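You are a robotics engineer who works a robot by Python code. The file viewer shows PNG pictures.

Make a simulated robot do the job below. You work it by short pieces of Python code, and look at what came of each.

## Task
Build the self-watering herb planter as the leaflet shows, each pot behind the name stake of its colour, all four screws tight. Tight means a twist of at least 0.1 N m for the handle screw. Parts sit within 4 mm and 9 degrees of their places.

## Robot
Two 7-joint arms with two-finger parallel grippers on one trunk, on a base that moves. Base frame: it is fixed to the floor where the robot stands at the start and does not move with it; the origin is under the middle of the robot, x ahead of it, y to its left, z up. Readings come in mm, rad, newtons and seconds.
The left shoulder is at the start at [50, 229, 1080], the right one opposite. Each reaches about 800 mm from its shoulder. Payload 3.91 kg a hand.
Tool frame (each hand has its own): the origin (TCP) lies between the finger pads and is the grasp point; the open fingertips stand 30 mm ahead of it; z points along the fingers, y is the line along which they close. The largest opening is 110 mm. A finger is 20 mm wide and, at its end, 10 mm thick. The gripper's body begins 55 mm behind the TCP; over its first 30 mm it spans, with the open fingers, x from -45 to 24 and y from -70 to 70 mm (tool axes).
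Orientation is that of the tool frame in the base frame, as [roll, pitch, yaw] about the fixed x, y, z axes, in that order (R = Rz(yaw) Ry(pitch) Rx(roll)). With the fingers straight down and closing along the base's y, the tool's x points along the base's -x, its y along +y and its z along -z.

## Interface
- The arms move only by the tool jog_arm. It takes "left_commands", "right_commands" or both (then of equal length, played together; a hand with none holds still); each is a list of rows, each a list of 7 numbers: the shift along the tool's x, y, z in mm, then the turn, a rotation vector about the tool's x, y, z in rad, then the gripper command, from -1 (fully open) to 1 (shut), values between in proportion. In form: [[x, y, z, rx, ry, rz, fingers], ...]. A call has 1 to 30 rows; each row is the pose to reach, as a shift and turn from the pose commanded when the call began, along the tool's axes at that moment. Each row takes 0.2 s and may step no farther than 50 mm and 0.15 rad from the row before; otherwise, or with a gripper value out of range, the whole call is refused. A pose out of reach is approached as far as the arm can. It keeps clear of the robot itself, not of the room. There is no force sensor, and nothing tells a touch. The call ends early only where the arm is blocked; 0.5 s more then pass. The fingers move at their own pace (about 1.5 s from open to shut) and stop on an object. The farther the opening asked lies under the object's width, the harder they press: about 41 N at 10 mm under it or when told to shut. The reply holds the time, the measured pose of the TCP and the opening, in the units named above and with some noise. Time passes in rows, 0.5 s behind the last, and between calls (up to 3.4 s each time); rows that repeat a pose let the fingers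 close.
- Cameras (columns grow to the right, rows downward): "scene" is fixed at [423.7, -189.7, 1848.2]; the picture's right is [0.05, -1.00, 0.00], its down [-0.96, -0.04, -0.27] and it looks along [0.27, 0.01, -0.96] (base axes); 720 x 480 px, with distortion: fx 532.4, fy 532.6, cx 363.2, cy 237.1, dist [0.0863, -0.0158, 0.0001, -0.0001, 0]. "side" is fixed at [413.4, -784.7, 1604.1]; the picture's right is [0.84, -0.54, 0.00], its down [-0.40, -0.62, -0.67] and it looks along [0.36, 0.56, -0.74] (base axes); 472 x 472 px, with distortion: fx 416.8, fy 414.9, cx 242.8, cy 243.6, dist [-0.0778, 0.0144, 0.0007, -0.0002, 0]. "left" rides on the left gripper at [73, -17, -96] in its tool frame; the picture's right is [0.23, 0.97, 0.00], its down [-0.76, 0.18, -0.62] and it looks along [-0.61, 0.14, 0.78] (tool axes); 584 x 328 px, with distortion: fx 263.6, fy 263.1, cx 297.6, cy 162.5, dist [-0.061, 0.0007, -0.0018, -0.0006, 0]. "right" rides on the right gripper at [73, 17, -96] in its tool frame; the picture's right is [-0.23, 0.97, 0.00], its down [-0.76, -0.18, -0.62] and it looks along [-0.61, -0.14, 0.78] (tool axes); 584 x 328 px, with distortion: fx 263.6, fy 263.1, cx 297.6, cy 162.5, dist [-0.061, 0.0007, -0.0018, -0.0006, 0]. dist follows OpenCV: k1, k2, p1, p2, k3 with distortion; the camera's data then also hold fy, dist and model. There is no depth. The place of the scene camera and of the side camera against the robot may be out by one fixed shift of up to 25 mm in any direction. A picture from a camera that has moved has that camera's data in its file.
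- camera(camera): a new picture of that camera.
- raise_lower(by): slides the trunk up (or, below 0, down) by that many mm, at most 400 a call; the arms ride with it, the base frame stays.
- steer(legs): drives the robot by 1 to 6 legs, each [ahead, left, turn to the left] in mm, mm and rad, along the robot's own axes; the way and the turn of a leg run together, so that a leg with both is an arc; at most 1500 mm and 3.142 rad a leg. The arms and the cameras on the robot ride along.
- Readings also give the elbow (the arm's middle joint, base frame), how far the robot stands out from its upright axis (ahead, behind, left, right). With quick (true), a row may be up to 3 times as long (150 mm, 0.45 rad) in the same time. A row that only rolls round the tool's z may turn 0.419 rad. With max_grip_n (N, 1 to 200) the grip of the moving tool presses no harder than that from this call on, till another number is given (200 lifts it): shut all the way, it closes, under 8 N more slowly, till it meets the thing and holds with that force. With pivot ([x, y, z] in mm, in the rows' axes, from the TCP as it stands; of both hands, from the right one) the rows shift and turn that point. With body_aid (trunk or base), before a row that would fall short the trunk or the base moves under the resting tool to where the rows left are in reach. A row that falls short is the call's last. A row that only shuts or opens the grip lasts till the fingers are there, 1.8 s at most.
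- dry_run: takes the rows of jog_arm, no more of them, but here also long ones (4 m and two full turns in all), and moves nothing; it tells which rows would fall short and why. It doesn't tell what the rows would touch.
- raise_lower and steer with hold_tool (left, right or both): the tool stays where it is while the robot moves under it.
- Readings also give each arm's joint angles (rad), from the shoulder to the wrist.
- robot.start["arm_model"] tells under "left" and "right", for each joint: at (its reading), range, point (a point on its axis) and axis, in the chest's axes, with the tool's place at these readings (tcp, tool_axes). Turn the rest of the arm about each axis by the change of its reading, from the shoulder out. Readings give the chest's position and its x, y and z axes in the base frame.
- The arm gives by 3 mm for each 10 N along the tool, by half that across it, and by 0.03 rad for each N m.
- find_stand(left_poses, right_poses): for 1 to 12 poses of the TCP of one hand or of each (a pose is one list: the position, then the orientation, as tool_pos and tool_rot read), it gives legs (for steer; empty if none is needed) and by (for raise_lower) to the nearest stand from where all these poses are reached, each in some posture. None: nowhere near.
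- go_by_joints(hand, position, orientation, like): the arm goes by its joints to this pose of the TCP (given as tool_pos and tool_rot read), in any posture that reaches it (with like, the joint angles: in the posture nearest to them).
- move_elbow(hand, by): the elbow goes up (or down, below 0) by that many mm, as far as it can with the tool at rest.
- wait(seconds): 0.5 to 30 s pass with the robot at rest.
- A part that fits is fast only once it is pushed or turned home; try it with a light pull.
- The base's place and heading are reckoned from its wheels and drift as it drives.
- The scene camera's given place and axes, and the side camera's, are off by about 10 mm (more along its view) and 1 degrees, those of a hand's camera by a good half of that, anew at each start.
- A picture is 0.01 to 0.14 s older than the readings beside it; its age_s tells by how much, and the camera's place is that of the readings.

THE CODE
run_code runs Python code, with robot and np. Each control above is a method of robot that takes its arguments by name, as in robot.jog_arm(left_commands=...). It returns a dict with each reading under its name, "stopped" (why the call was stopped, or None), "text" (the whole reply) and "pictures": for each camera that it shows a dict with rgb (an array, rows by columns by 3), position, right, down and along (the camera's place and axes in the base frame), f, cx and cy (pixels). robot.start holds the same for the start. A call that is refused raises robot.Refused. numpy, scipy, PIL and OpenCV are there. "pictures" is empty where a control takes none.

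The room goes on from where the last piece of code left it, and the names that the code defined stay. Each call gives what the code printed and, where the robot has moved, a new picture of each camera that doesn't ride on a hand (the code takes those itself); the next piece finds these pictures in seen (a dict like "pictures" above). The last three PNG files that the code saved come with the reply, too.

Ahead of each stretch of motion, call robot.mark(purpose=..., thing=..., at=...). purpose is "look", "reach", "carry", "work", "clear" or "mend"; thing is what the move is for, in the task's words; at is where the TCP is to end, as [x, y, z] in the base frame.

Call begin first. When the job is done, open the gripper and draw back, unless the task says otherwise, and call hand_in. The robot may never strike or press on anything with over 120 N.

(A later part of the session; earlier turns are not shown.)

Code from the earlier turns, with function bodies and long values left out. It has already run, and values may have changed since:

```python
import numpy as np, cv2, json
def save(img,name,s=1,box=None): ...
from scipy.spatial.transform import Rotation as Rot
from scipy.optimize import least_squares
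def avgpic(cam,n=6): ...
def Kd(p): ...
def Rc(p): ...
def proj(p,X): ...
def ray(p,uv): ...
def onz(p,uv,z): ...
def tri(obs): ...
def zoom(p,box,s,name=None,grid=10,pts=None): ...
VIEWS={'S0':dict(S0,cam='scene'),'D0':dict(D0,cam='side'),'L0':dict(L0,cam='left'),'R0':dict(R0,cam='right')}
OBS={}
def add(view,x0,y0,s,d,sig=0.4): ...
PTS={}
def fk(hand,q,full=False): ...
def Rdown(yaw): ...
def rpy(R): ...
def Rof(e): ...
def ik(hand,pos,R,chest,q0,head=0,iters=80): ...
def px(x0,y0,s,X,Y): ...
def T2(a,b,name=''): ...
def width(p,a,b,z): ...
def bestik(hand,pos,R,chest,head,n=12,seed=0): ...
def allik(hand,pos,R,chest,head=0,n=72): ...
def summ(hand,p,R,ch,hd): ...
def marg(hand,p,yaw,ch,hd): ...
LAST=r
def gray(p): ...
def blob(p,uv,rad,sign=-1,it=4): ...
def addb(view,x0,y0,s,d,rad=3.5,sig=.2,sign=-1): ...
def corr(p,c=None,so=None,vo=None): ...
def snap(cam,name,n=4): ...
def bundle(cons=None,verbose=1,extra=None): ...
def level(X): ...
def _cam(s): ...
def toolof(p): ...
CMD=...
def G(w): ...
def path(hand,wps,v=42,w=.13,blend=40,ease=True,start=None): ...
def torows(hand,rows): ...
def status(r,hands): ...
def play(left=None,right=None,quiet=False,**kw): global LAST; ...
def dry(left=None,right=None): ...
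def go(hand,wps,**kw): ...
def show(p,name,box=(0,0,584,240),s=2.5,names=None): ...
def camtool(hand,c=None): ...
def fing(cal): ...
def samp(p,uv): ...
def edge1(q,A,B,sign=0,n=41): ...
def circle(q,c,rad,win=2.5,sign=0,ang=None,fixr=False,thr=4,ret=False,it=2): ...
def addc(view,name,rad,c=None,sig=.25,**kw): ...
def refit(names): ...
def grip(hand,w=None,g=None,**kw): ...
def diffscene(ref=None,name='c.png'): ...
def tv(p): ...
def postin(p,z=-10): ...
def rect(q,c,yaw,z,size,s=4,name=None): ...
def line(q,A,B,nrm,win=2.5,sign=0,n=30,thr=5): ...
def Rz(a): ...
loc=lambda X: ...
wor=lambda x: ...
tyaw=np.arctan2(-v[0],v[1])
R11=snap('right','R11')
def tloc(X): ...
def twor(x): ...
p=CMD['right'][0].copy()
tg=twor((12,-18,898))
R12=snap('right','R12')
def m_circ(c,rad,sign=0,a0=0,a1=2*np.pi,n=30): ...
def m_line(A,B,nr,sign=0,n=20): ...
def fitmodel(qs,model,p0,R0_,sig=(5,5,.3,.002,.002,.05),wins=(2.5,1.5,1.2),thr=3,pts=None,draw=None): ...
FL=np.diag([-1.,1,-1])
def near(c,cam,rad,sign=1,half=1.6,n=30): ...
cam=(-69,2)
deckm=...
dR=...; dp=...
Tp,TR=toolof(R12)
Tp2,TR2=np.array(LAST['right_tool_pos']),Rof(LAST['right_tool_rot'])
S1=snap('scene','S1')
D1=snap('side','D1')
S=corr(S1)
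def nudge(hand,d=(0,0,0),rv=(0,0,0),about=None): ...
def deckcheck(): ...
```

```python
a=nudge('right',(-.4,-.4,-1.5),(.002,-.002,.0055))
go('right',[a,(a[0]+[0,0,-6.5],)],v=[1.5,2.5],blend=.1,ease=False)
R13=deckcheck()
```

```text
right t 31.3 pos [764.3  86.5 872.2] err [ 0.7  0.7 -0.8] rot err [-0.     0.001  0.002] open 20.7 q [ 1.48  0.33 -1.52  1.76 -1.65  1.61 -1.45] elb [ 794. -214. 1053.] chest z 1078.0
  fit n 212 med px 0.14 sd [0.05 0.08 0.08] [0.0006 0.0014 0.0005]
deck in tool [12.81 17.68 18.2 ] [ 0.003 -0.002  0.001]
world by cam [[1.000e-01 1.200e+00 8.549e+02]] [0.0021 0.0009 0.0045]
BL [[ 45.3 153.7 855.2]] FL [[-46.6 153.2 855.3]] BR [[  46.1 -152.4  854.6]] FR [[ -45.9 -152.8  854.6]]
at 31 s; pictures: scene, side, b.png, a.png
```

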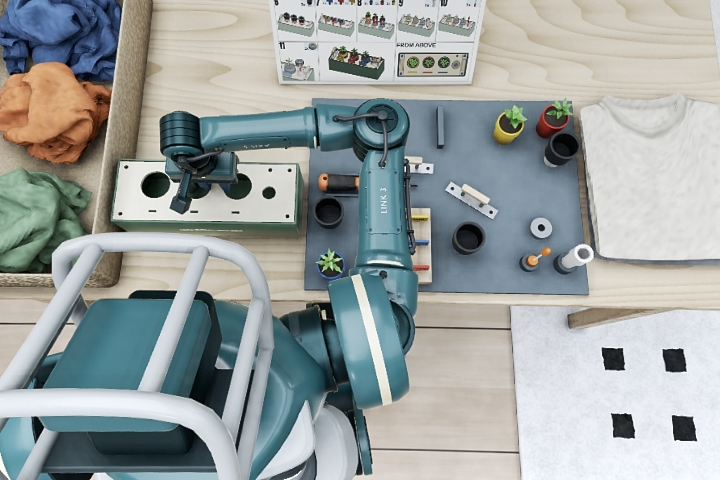

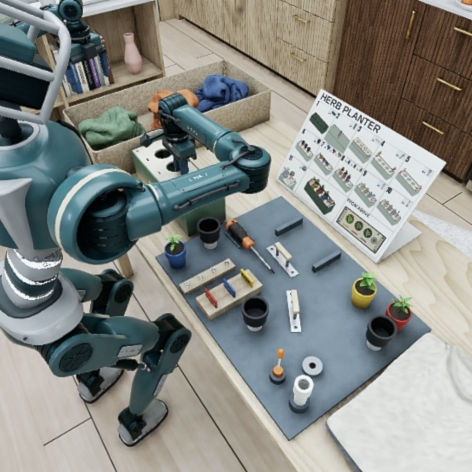

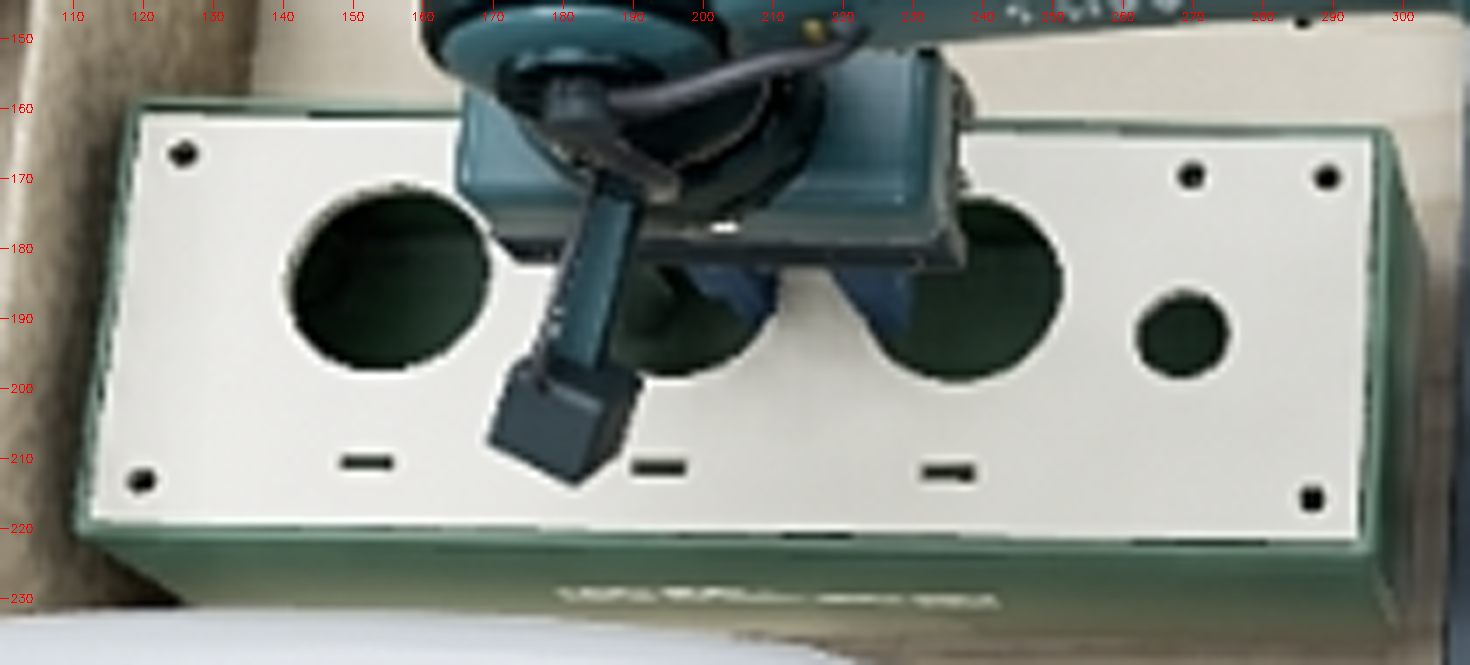

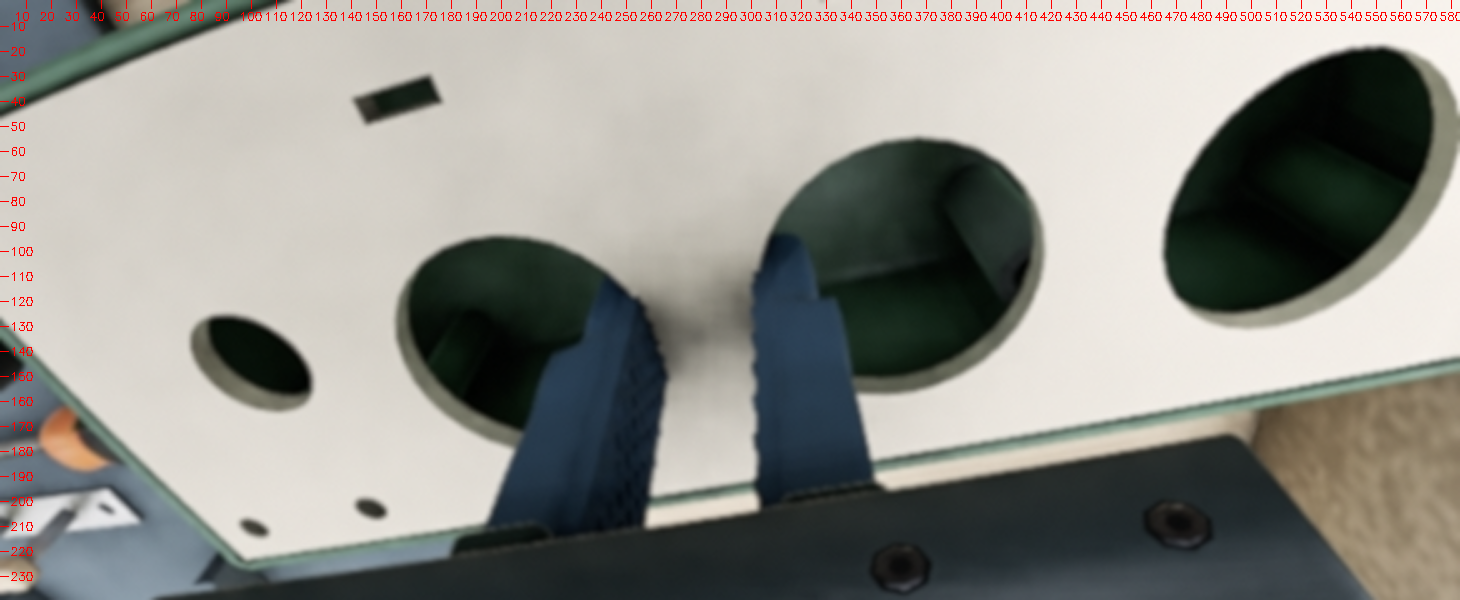

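```python
go('right',[nudge('right',(0,-.3,-12),(0,0,-.001))],v=4)
R13=deckcheck()
```

```text
right t 32.5 pos [763.8  85.4 865.3] err [ 0.2 -0.1  4.3] rot err [-0.    -0.001  0.003] open 20.7 q [ 1.47  0.33 -1.53  1.76 -1.66  1.6  -1.45] elb [ 795. -212. 1047.] chest z 1078.2
  fit n 212 med px 0.16 sd [0.05 0.08 0.08] [0.0007 0.0015 0.0005]
deck in tool [12.82 17.68 18.18] [ 0.0034 -0.0066  0.001 ]
world by cam [[-1.100e+00 -5.000e-01  8.468e+02]] [ 0.0012 -0.0072  0.0033]
BL [[ 45.7 152.4 847.3]] FL [[-46.6 152.8 846.6]] BR [[  46.7 -153.1  846.9]] FR [[ -45.6 -153.4  846.3]]
at 33 s; pictures: scene, side, b.png, a.png
```

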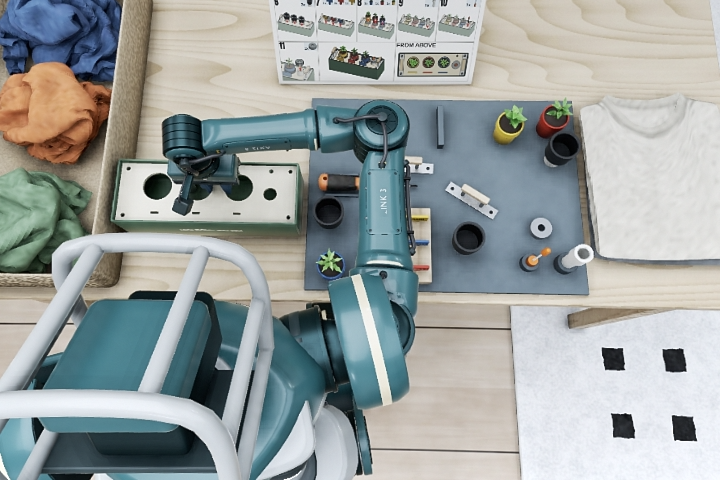

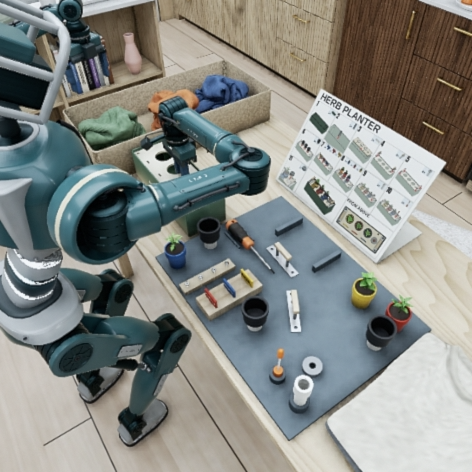

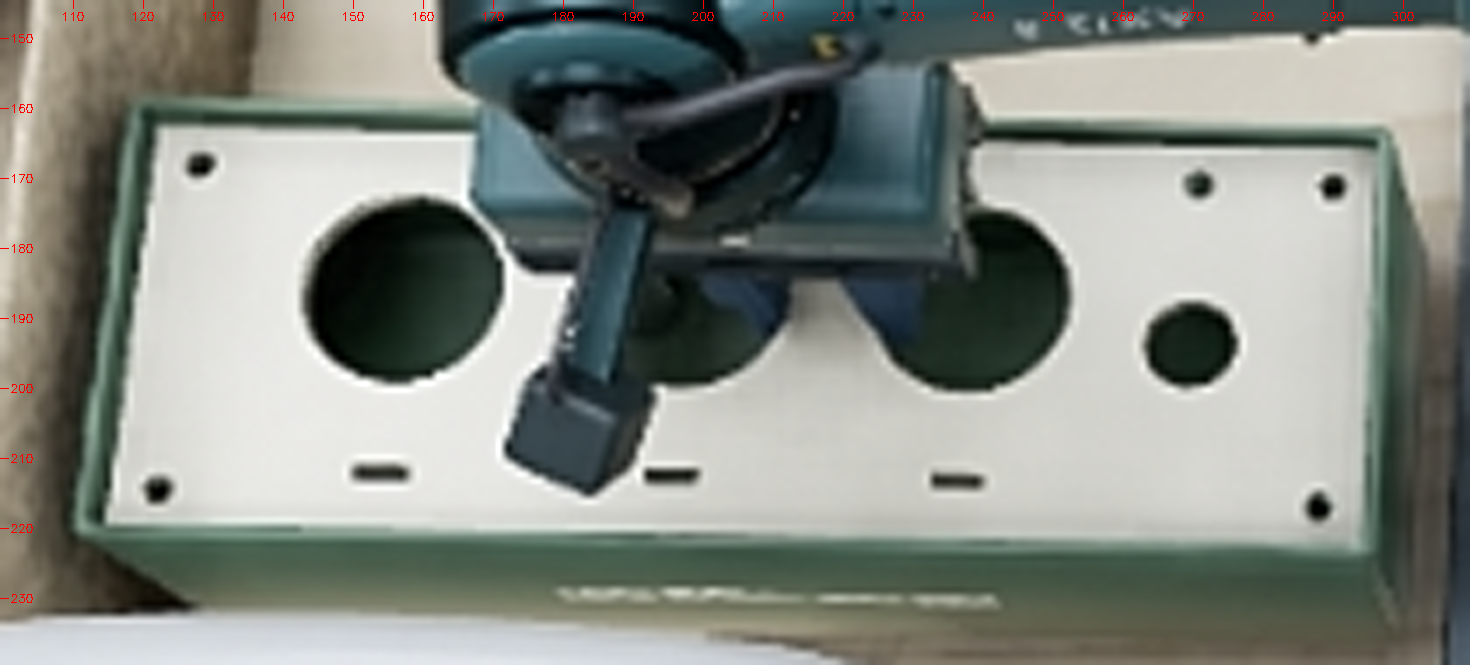

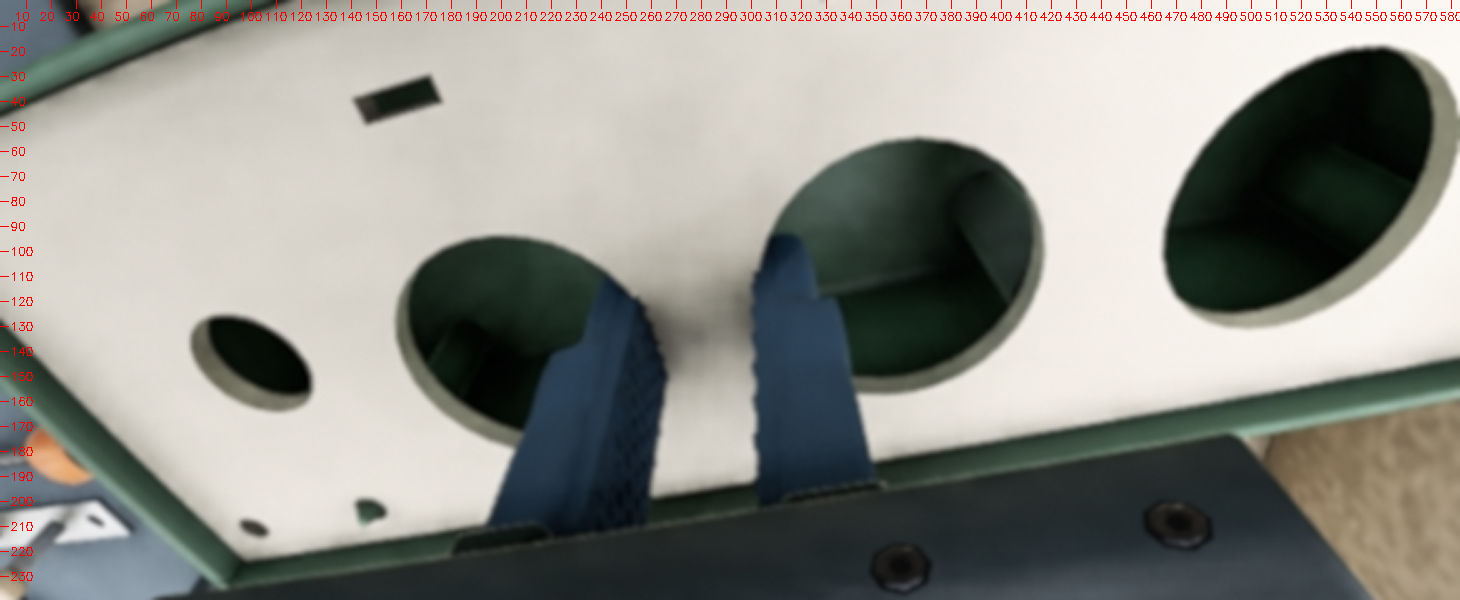

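```python
go('right',[nudge('right',(0,.1,4.2),(0,0,-.003))],v=5)
R13=deckcheck()
```

```text
right t 33.0 pos [763.8  85.3 865.3] err [ 0.2 -0.3  0.1] rot err [-0.     0.001  0.006] open 20.7 q [ 1.47  0.33 -1.53  1.76 -1.66  1.6  -1.45] elb [ 793. -215. 1048.] chest z 1077.9
  fit n 212 med px 0.17 sd [0.05 0.08 0.08] [0.0007 0.0015 0.0005]
deck in tool [12.82 17.69 18.17] [ 0.0034 -0.0067  0.001 ]
world by cam [[-1.100e+00 -5.000e-01  8.468e+02]] [ 0.0012 -0.0064  0.0038]
BL [[ 45.7 152.4 847.3]] FL [[-46.7 152.8 846.7]] BR [[  46.6 -153.1  847. ]] FR [[ -45.6 -153.5  846.4]]
at 33 s; pictures: scene, side, b.png, a.png
```

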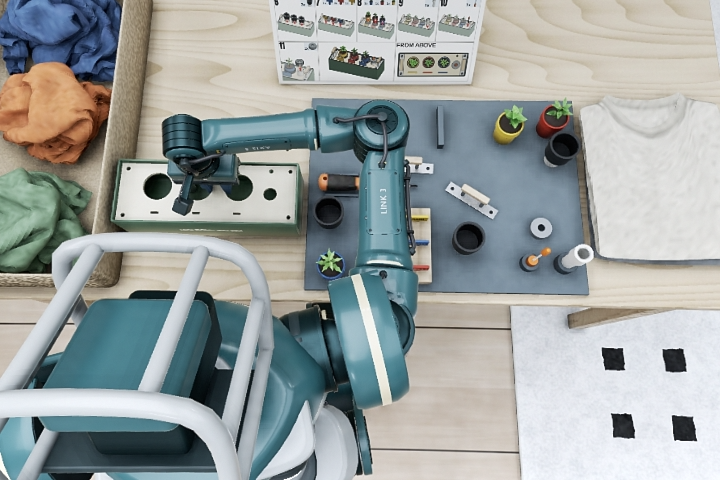

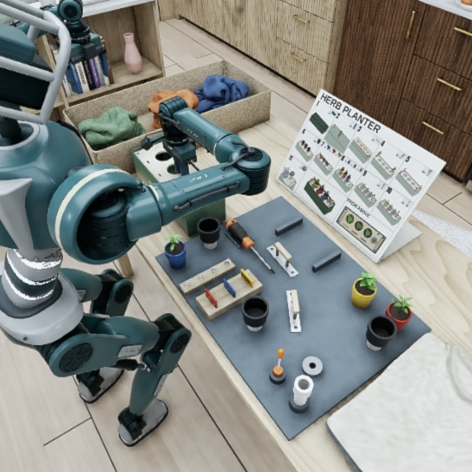

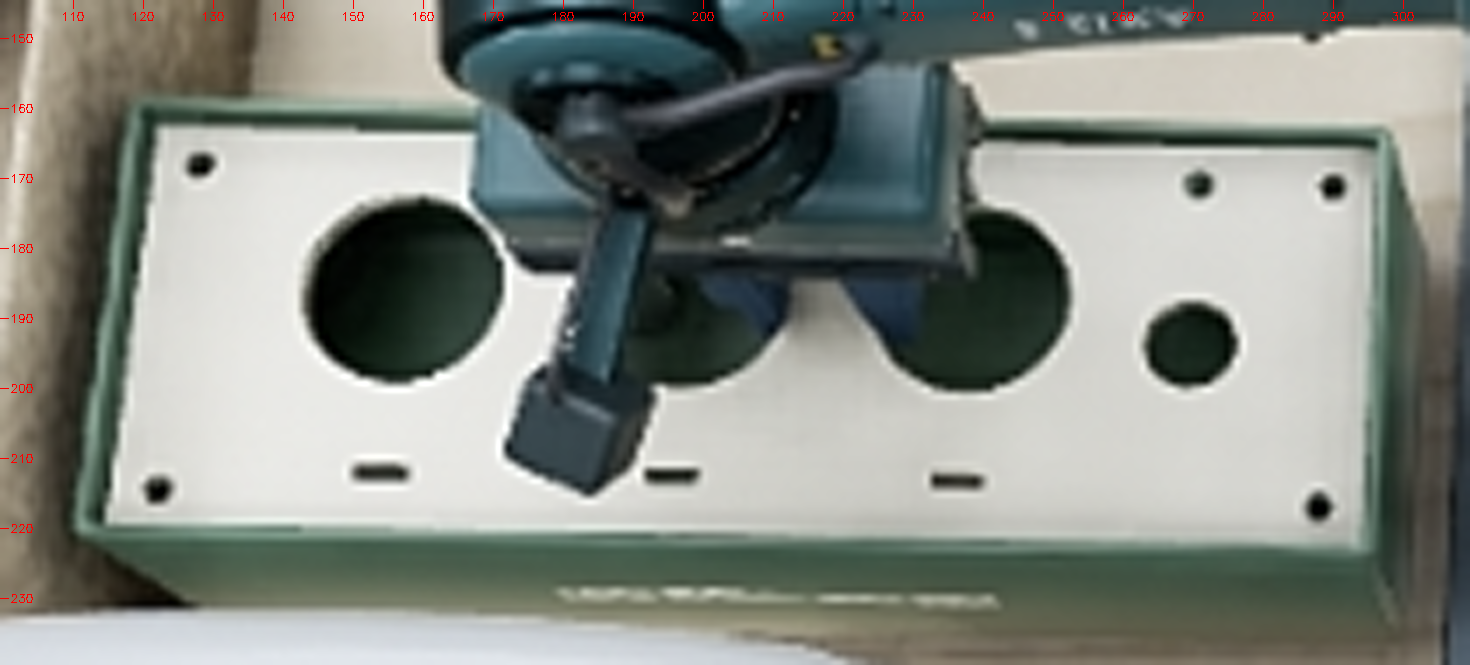

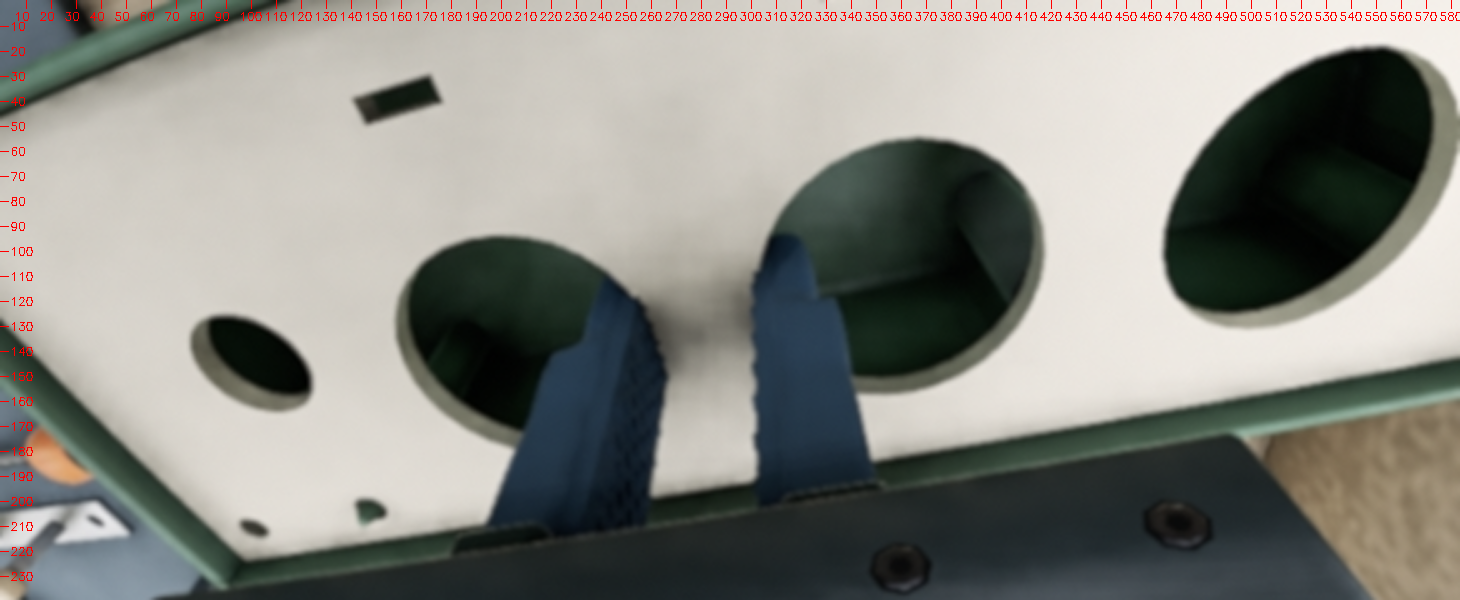

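```python
DZ=846.5
h1=(PTS['h1a']+PTS['h1b'])/2; v=PTS['h1a']-PTS['h1b']; y1=np.arctan2(v[1],v[0])-np.pi
h2=(PTS['h2a']+PTS['h2b'])/2; v=PTS['h2a']-PTS['h2b']; y2=np.arctan2(v[1],v[0])-np.pi
print(h1,y1,h2,y2)
p=CMD['right'][0].copy()
rows=path('right',[([p[0],p[1],925],),([h1[0],h1[1]+15,885],Rdown(y1),G(45))],blend=30,start=[p,CMD['right'][1],G(50)])
more=path('right',[([h1[0],h1[1],820],),([h1[0],h1[1],940],),(twor((0,153,940)),Rdown(tyaw)),(twor((0,153,895)),)],start=rows[-1])
dry(right=rows+more)
```

```text
[ 853.80176346 -277.92518077  770.90361034] -1.5982577722912406 [ 786.28539849 -414.60611272  770.63488067] -2.1211335828993194
DRY every row is in reach
at 33 s; pictures: scene, side
```

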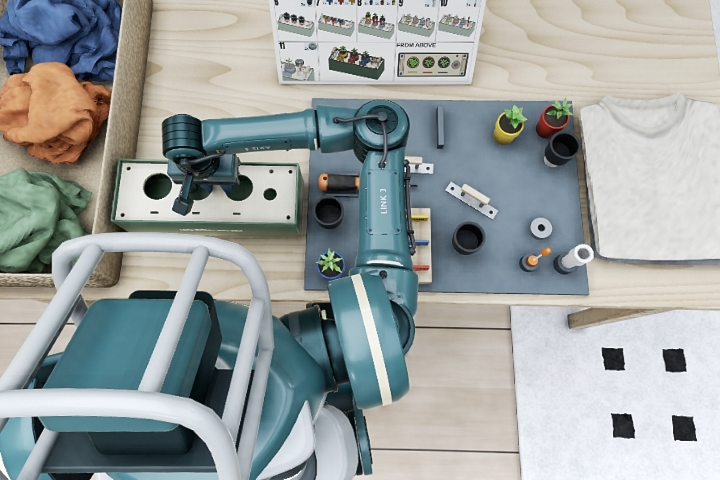

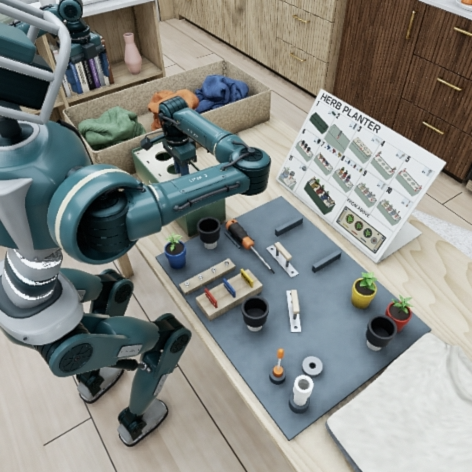

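```python
robot.mark(purpose='clear',thing='deck',at=[p[0],p[1],925])
grip('right',50,quiet=True)
robot.mark(purpose='reach',thing='handle',at=[h1[0],h1[1],820])
play(right=rows)
R14=snap('right','R14'); show(R14,'a.png'); zoom(R14,(220,0,380,170),7,'b.png')
S2=snap('scene','S2'); zoom(S2,(100,145,310,240),7,'c.png')
```

```text
right t 37.2 pos [ 853.9 -263.3  885.3] err [ 0.1 -0.4  0.3] rot err [-0.002  0.001 -0.002] open 44.7 q [ 1.46  1.36 -1.45  1.96 -1.59  1.59 -0.65] elb [ 651. -486. 1068.] chest z 1077.5
at 37 s; pictures: scene, side, a.png, b.png, c.png
```

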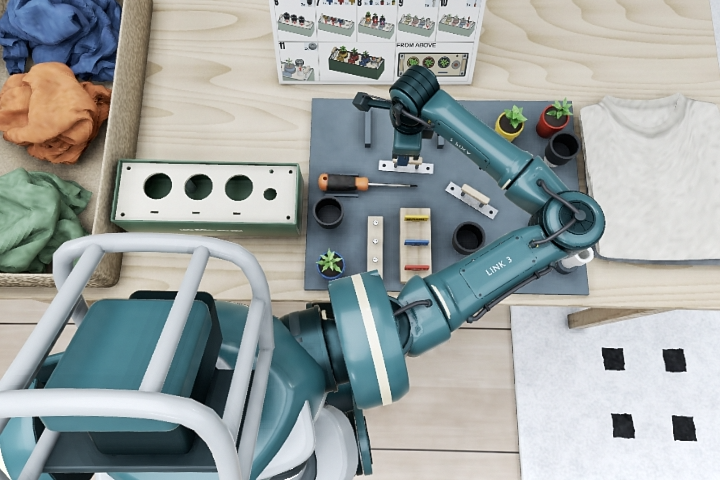

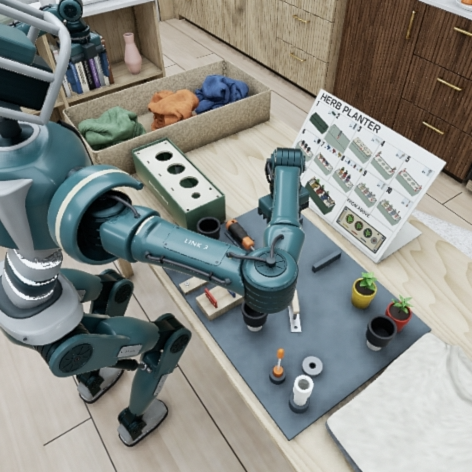

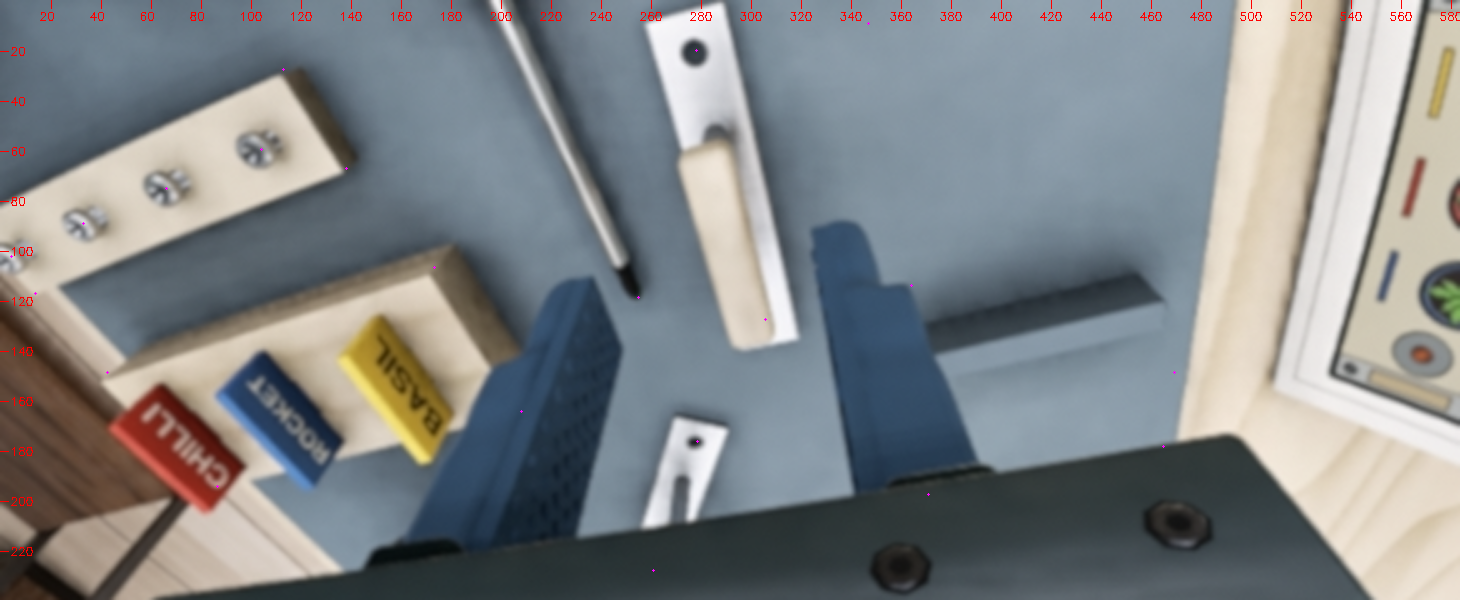

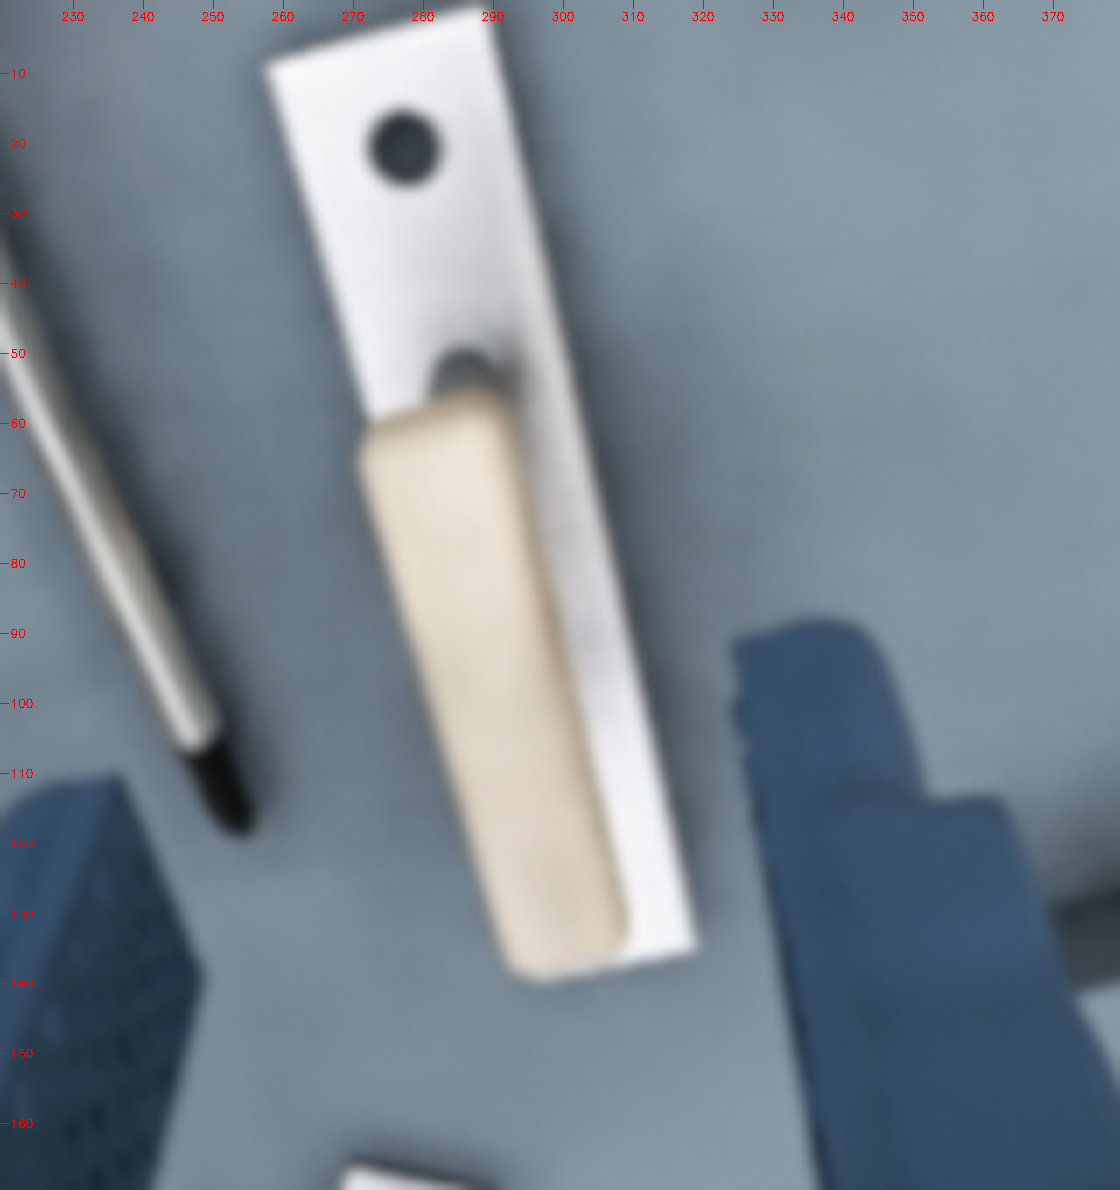

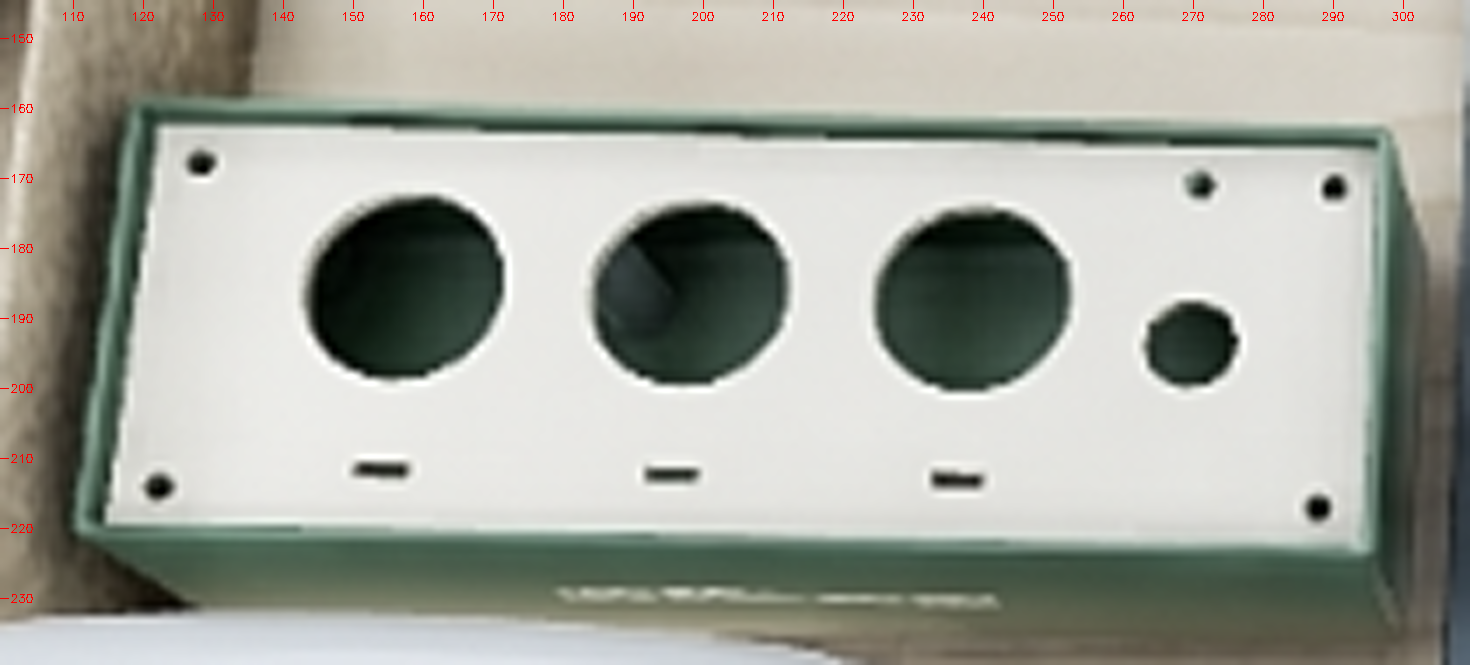

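```python
addc('R14','h1a',3.4,sign=1); addb('R14',0,0,2.5,dict(h2a=(695,442)),5,.3)
add('R14',0,0,2.5,dict(s4=(255,150),s3=(162,189),s2=(80,225),sdtip=(636,299)),.6)
refit(['h1a','h1b','h2a','h2b','s1','s2','s3','s4','matFL','matBL','sdtip'])
h1=(PTS['h1a']+PTS['h1b'])/2; v=PTS['h1a']-PTS['h1b']; y1=np.arctan2(v[1],v[0])-np.pi
q=corr(R14); hl=lambda X:np.round((np.atleast_2d(X)-h1)@Rz(y1),2); hw=lambda x:h1+Rz(y1)@np.array(x,float)
for n,A,B,nr in(('near end',(-57,-8,0),(-57,8,0),(-1,0,0)),('far end',(57,4,0),(57,9,0),(1,0,0)),('+y',(-55,11,0),(55,11,0),(0,1,0)),('-y',(-55,-11,0),(-25,-11,0),(0,-1,0))):
    X=hl(line(q,hw(A),hw(B),Rz(y1)@nr,win=3.5,sign=-1,thr=2)); print(n,len(X),np.median(X,0),X[[0,-1]].tolist())
for z in(30,33,36,39): print(z,hl(onz(q,[px(220,0,7,*a) for a in((362,440),(495,392),(512,985),(630,955))],h1[2]+z)).tolist())
zoom(VIEWS['R5'],(60,165,150,225),14,'a.png',pts=proj(corr(VIEWS['R5']),[hw((a,b,z)) for a in(-30,30) for b in(-7,7) for z in(24,36)]+[hw((a,b,0)) for a in(-57,57) for b in(-11,11)]))
zoom(R14,(0,20,150,120),9,'b.png')
```

```text
R14 h1a [ 854.2 -232.5  770.9] r 3.54 res 0.05 60
cost 77.4 n 216
scene [-0.0188  0.0097  0.0011] [ 8.2  8.5 32.2] +- [0.0022 0.0016 0.0009] [1.8 2.4 0.9]
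side [-0.0045 -0.0024  0.0067] [-1.7 15.6 -7. ] +- [0.002  0.0017 0.0014] [1.8 2.3 1.3]
left [ 0.0007  0.0001 -0.0047] [ 5.8  6.6 -3. ] +- [0.0031 0.0023 0.0017] [0.5 0.5 0.5]
right [-0.0068 -0.0023 -0.0017] [7.6 3.2 5.5] +- [0.0018 0.0013 0.001 ] [0.3 0.3 0.5]
{'0': [0.666, 1.255, -0.004], 'A': [0.0, 0.0, 0.0]}
h1a [ 854.8 -232.1  771.2] [0.4 0.3 0.7] {}
h1b [ 852.2 -323.8  771.2] [0.4 0.4 0.7] {}
h2a [ 810.1 -375.1  770.7] [0.4 0.5 0.9] {}
h2b [ 761.9 -453.8  771.3] [0.5 0.5 0.8] {}
matBL [1004.6  -70.2  764.6] [1.  0.7 0.9] {'L1': [-0.5, 0.8], 'S0': [-0.2, 0.7]}
matFL [588.  -83.4 764.6] [0.7 0.7 0.9] {}
s1 [ 610.1 -221.8  786.6] [0.6 0.7 0.7] {'R0': [0.8, 0.3]}
s2 [ 647.9 -220.8  786.7] [0.5 0.5 0.7] {}
s3 [ 685.9 -219.8  786.7] [0.5 0.5 0.7] {'D0': [0.3, -0.5]}
s4 [ 724.2 -218.7  786.8] [0.5 0.5 0.7] {'D0': [0.0, -0.7], 'R5': [-0.0, -0.7]}
sdtip [ 811.4 -302.1  773.9] [0.5 0.5 1. ] {}
near end 2 [-56.57   -7.725   0.   ] [[-56.56, -8.0, 0.0], [-56.58, -7.45, 0.0]]
far end 30 [56.69  6.5   0.  ] [[56.66, 4.0, 0.0], [56.62, 9.0, 0.0]]
+y 30 [ 0.    11.445  0.   ] [[-55.0, 11.19, 0.0], [55.0, 11.32, 0.0]]
-y 30 [-40.    -11.235   0.   ] [[-55.0, -11.31, 0.0], [-25.0, -11.25, 0.0]]
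30 [[-26.98, -7.52, 30.0], [-28.43, 5.9, 30.0], [37.01, -8.59, 30.0], [36.05, 5.54, 30.0]]
33 [[-27.85, -7.0, 33.0], [-29.28, 6.19, 33.0], [35.06, -8.05, 33.0], [34.11, 5.83, 33.0]]
36 [[-28.72, -6.49, 36.0], [-30.12, 6.48, 36.0], [33.1, -7.52, 36.0], [32.17, 6.13, 36.0]]
39 [[-29.6, -5.97, 39.0], [-30.97, 6.77, 39.0], [31.15, -6.98, 39.0], [30.23, 6.43, 39.0]]
at 37 s; pictures: a.png, b.png
```

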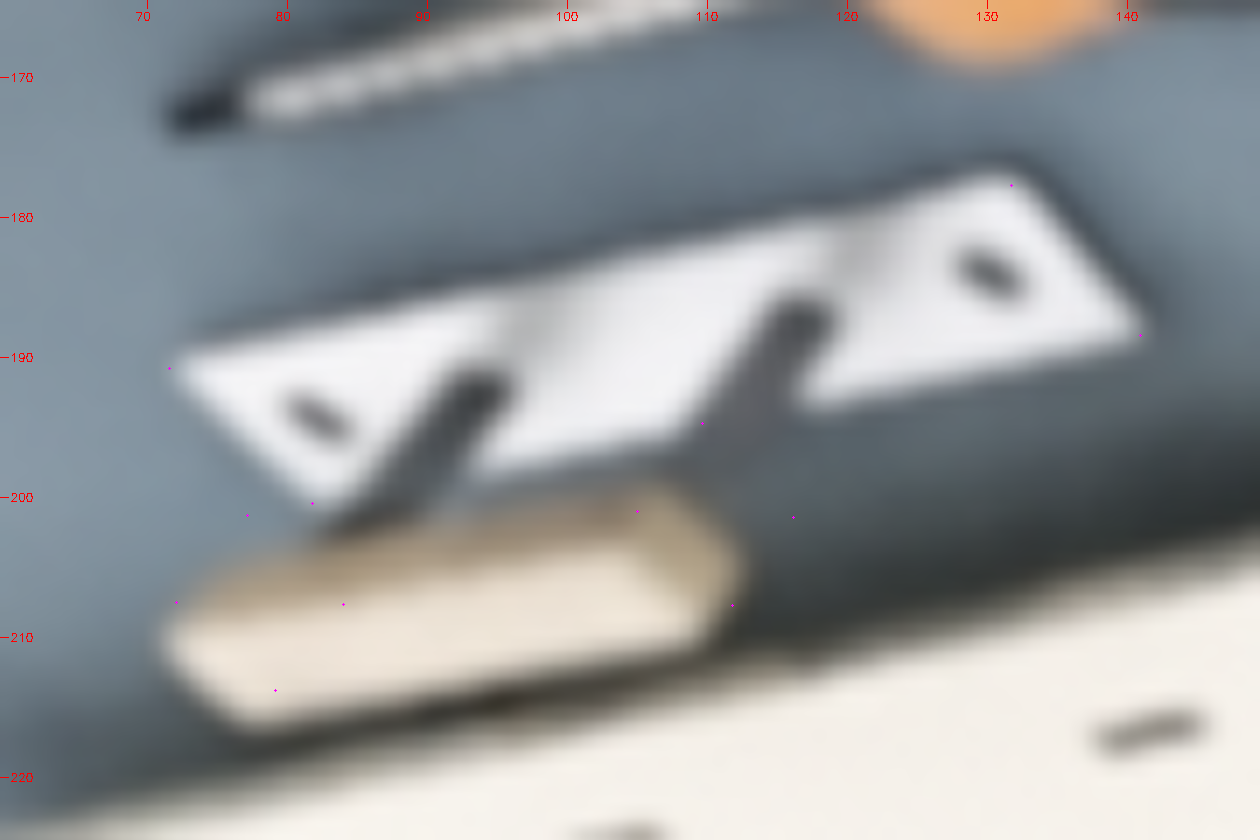

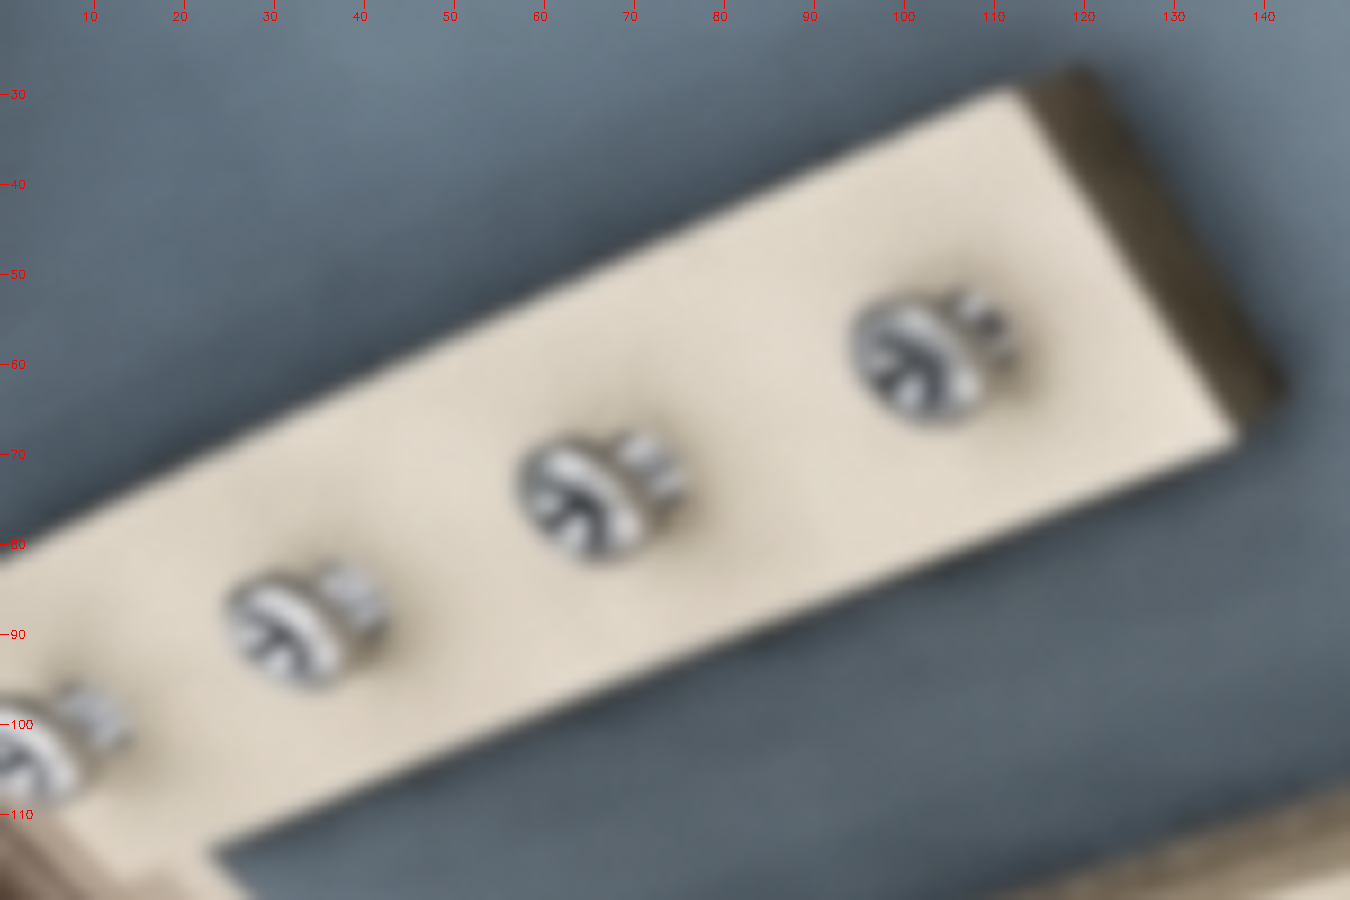

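```python
go('right',[(h1+[0,0,72],Rdown(y1),G(32)),(h1+[0,0,51],)],v=[30,18],blend=10)
grip('right',0)
R15=snap('right','R15')
hm=m_circ((-46,0,0),3.45,1,n=20)+m_line((-56.6,-9,0),(-56.6,9,0),(-1,0,0),-1,n=12)+m_line((-54,11.3,0),(-15,11.3,0),(0,1,0),-1)+m_line((-54,-11.3,0),(-25,-11.3,0),(0,-1,0),-1)+m_line((40,11.3,0),(55,11.3,0),(0,1,0),-1,n=10)
hp,hR=fitmodel(tv(R15),hm,[0,0,51],FL,sig=(3,3,.7,.01,.01,.03),draw=('a.png',(200,0,380,220),5)); print(np.round(hp,2),np.round(Rot.from_matrix(hR@FL).as_rotvec(),4))
```

```text
right t 38.4 pos [ 856.1 -278.9  822.3] err [ 2.6 -1.   0.1] rot err [-0.002  0.001 -0.002] open 31.9 q [ 1.33  1.37 -1.52  1.92 -1.68  1.42 -0.69] elb [ 644. -485. 1058.] chest z 1077.5
right t 39.2 pos [ 856.1 -278.8  822.4] err [ 2.6 -0.9  0.2] rot err [-0.002  0.001 -0.002] open 13.3 q [ 1.33  1.37 -1.52  1.92 -1.68  1.42 -0.7 ] elb [ 644. -485. 1058.] chest z 1077.5
  fit n 57 med px 0.09 sd [0.12 0.17 0.51] [0.0097 0.0092 0.0048]
[ 1.67 -0.15 50.98] [-0.0003 -0.0004 -0.0051]
at 39 s; pictures: scene, side, a.png
```

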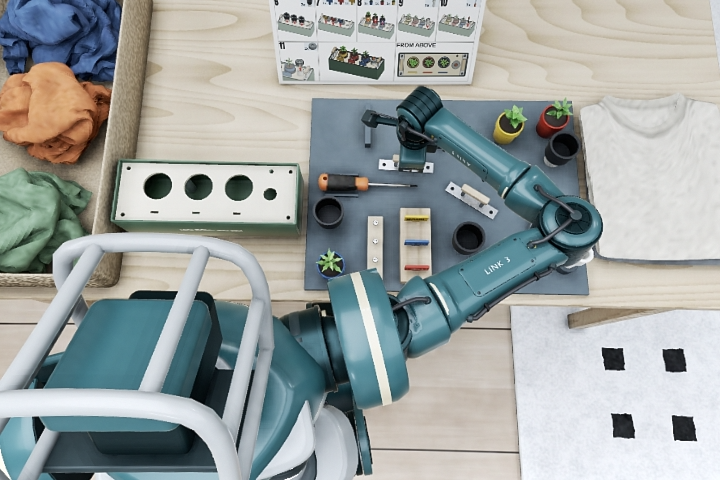

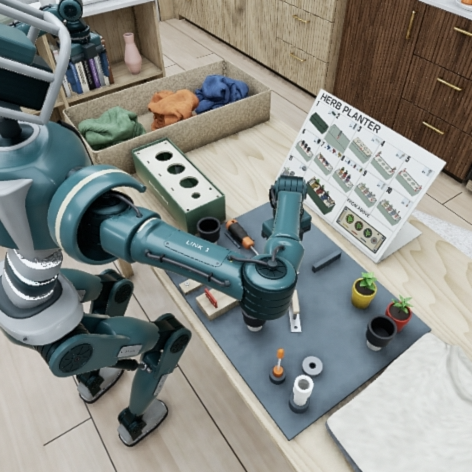

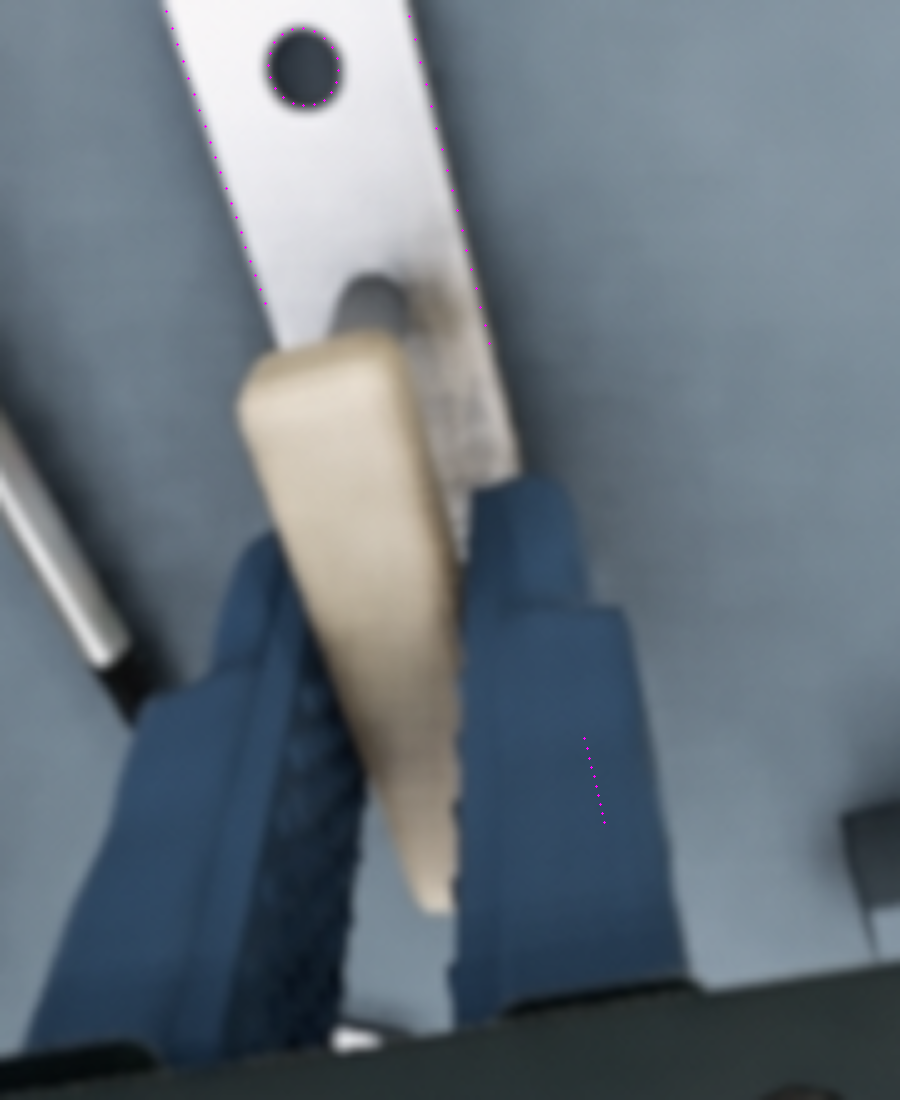

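```python
p=CMD['right'][0].copy(); tg=twor((1.3,153,913))
robot.mark(purpose='carry',thing='handle',at=[tg[0],tg[1],904])
go('right',[([p[0],p[1],935],),(twor((2,110,940)),Rdown(tyaw)),(twor((1.3,153,935)),),(tg,)],v=[35,42,25,15],blend=30)
R16=snap('right','R16'); zoom(R16,(0,0,584,240),2.5,'a.png',grid=20)
S3=snap('scene','S3'); zoom(S3,(90,140,200,240),10,'b.png')
```

```text
right t 43.6 pos [748.8 256.2 915.1] err [0.6 0.4 2.1] rot err [0.003 0.    0.001] open 13.2 q [ 1.58 -0.25 -1.49  1.05 -1.6   1.64 -1.57] elb [ 736.  -45. 1083.] chest z 1081.0
at 44 s; pictures: scene, side, a.png, b.png
```

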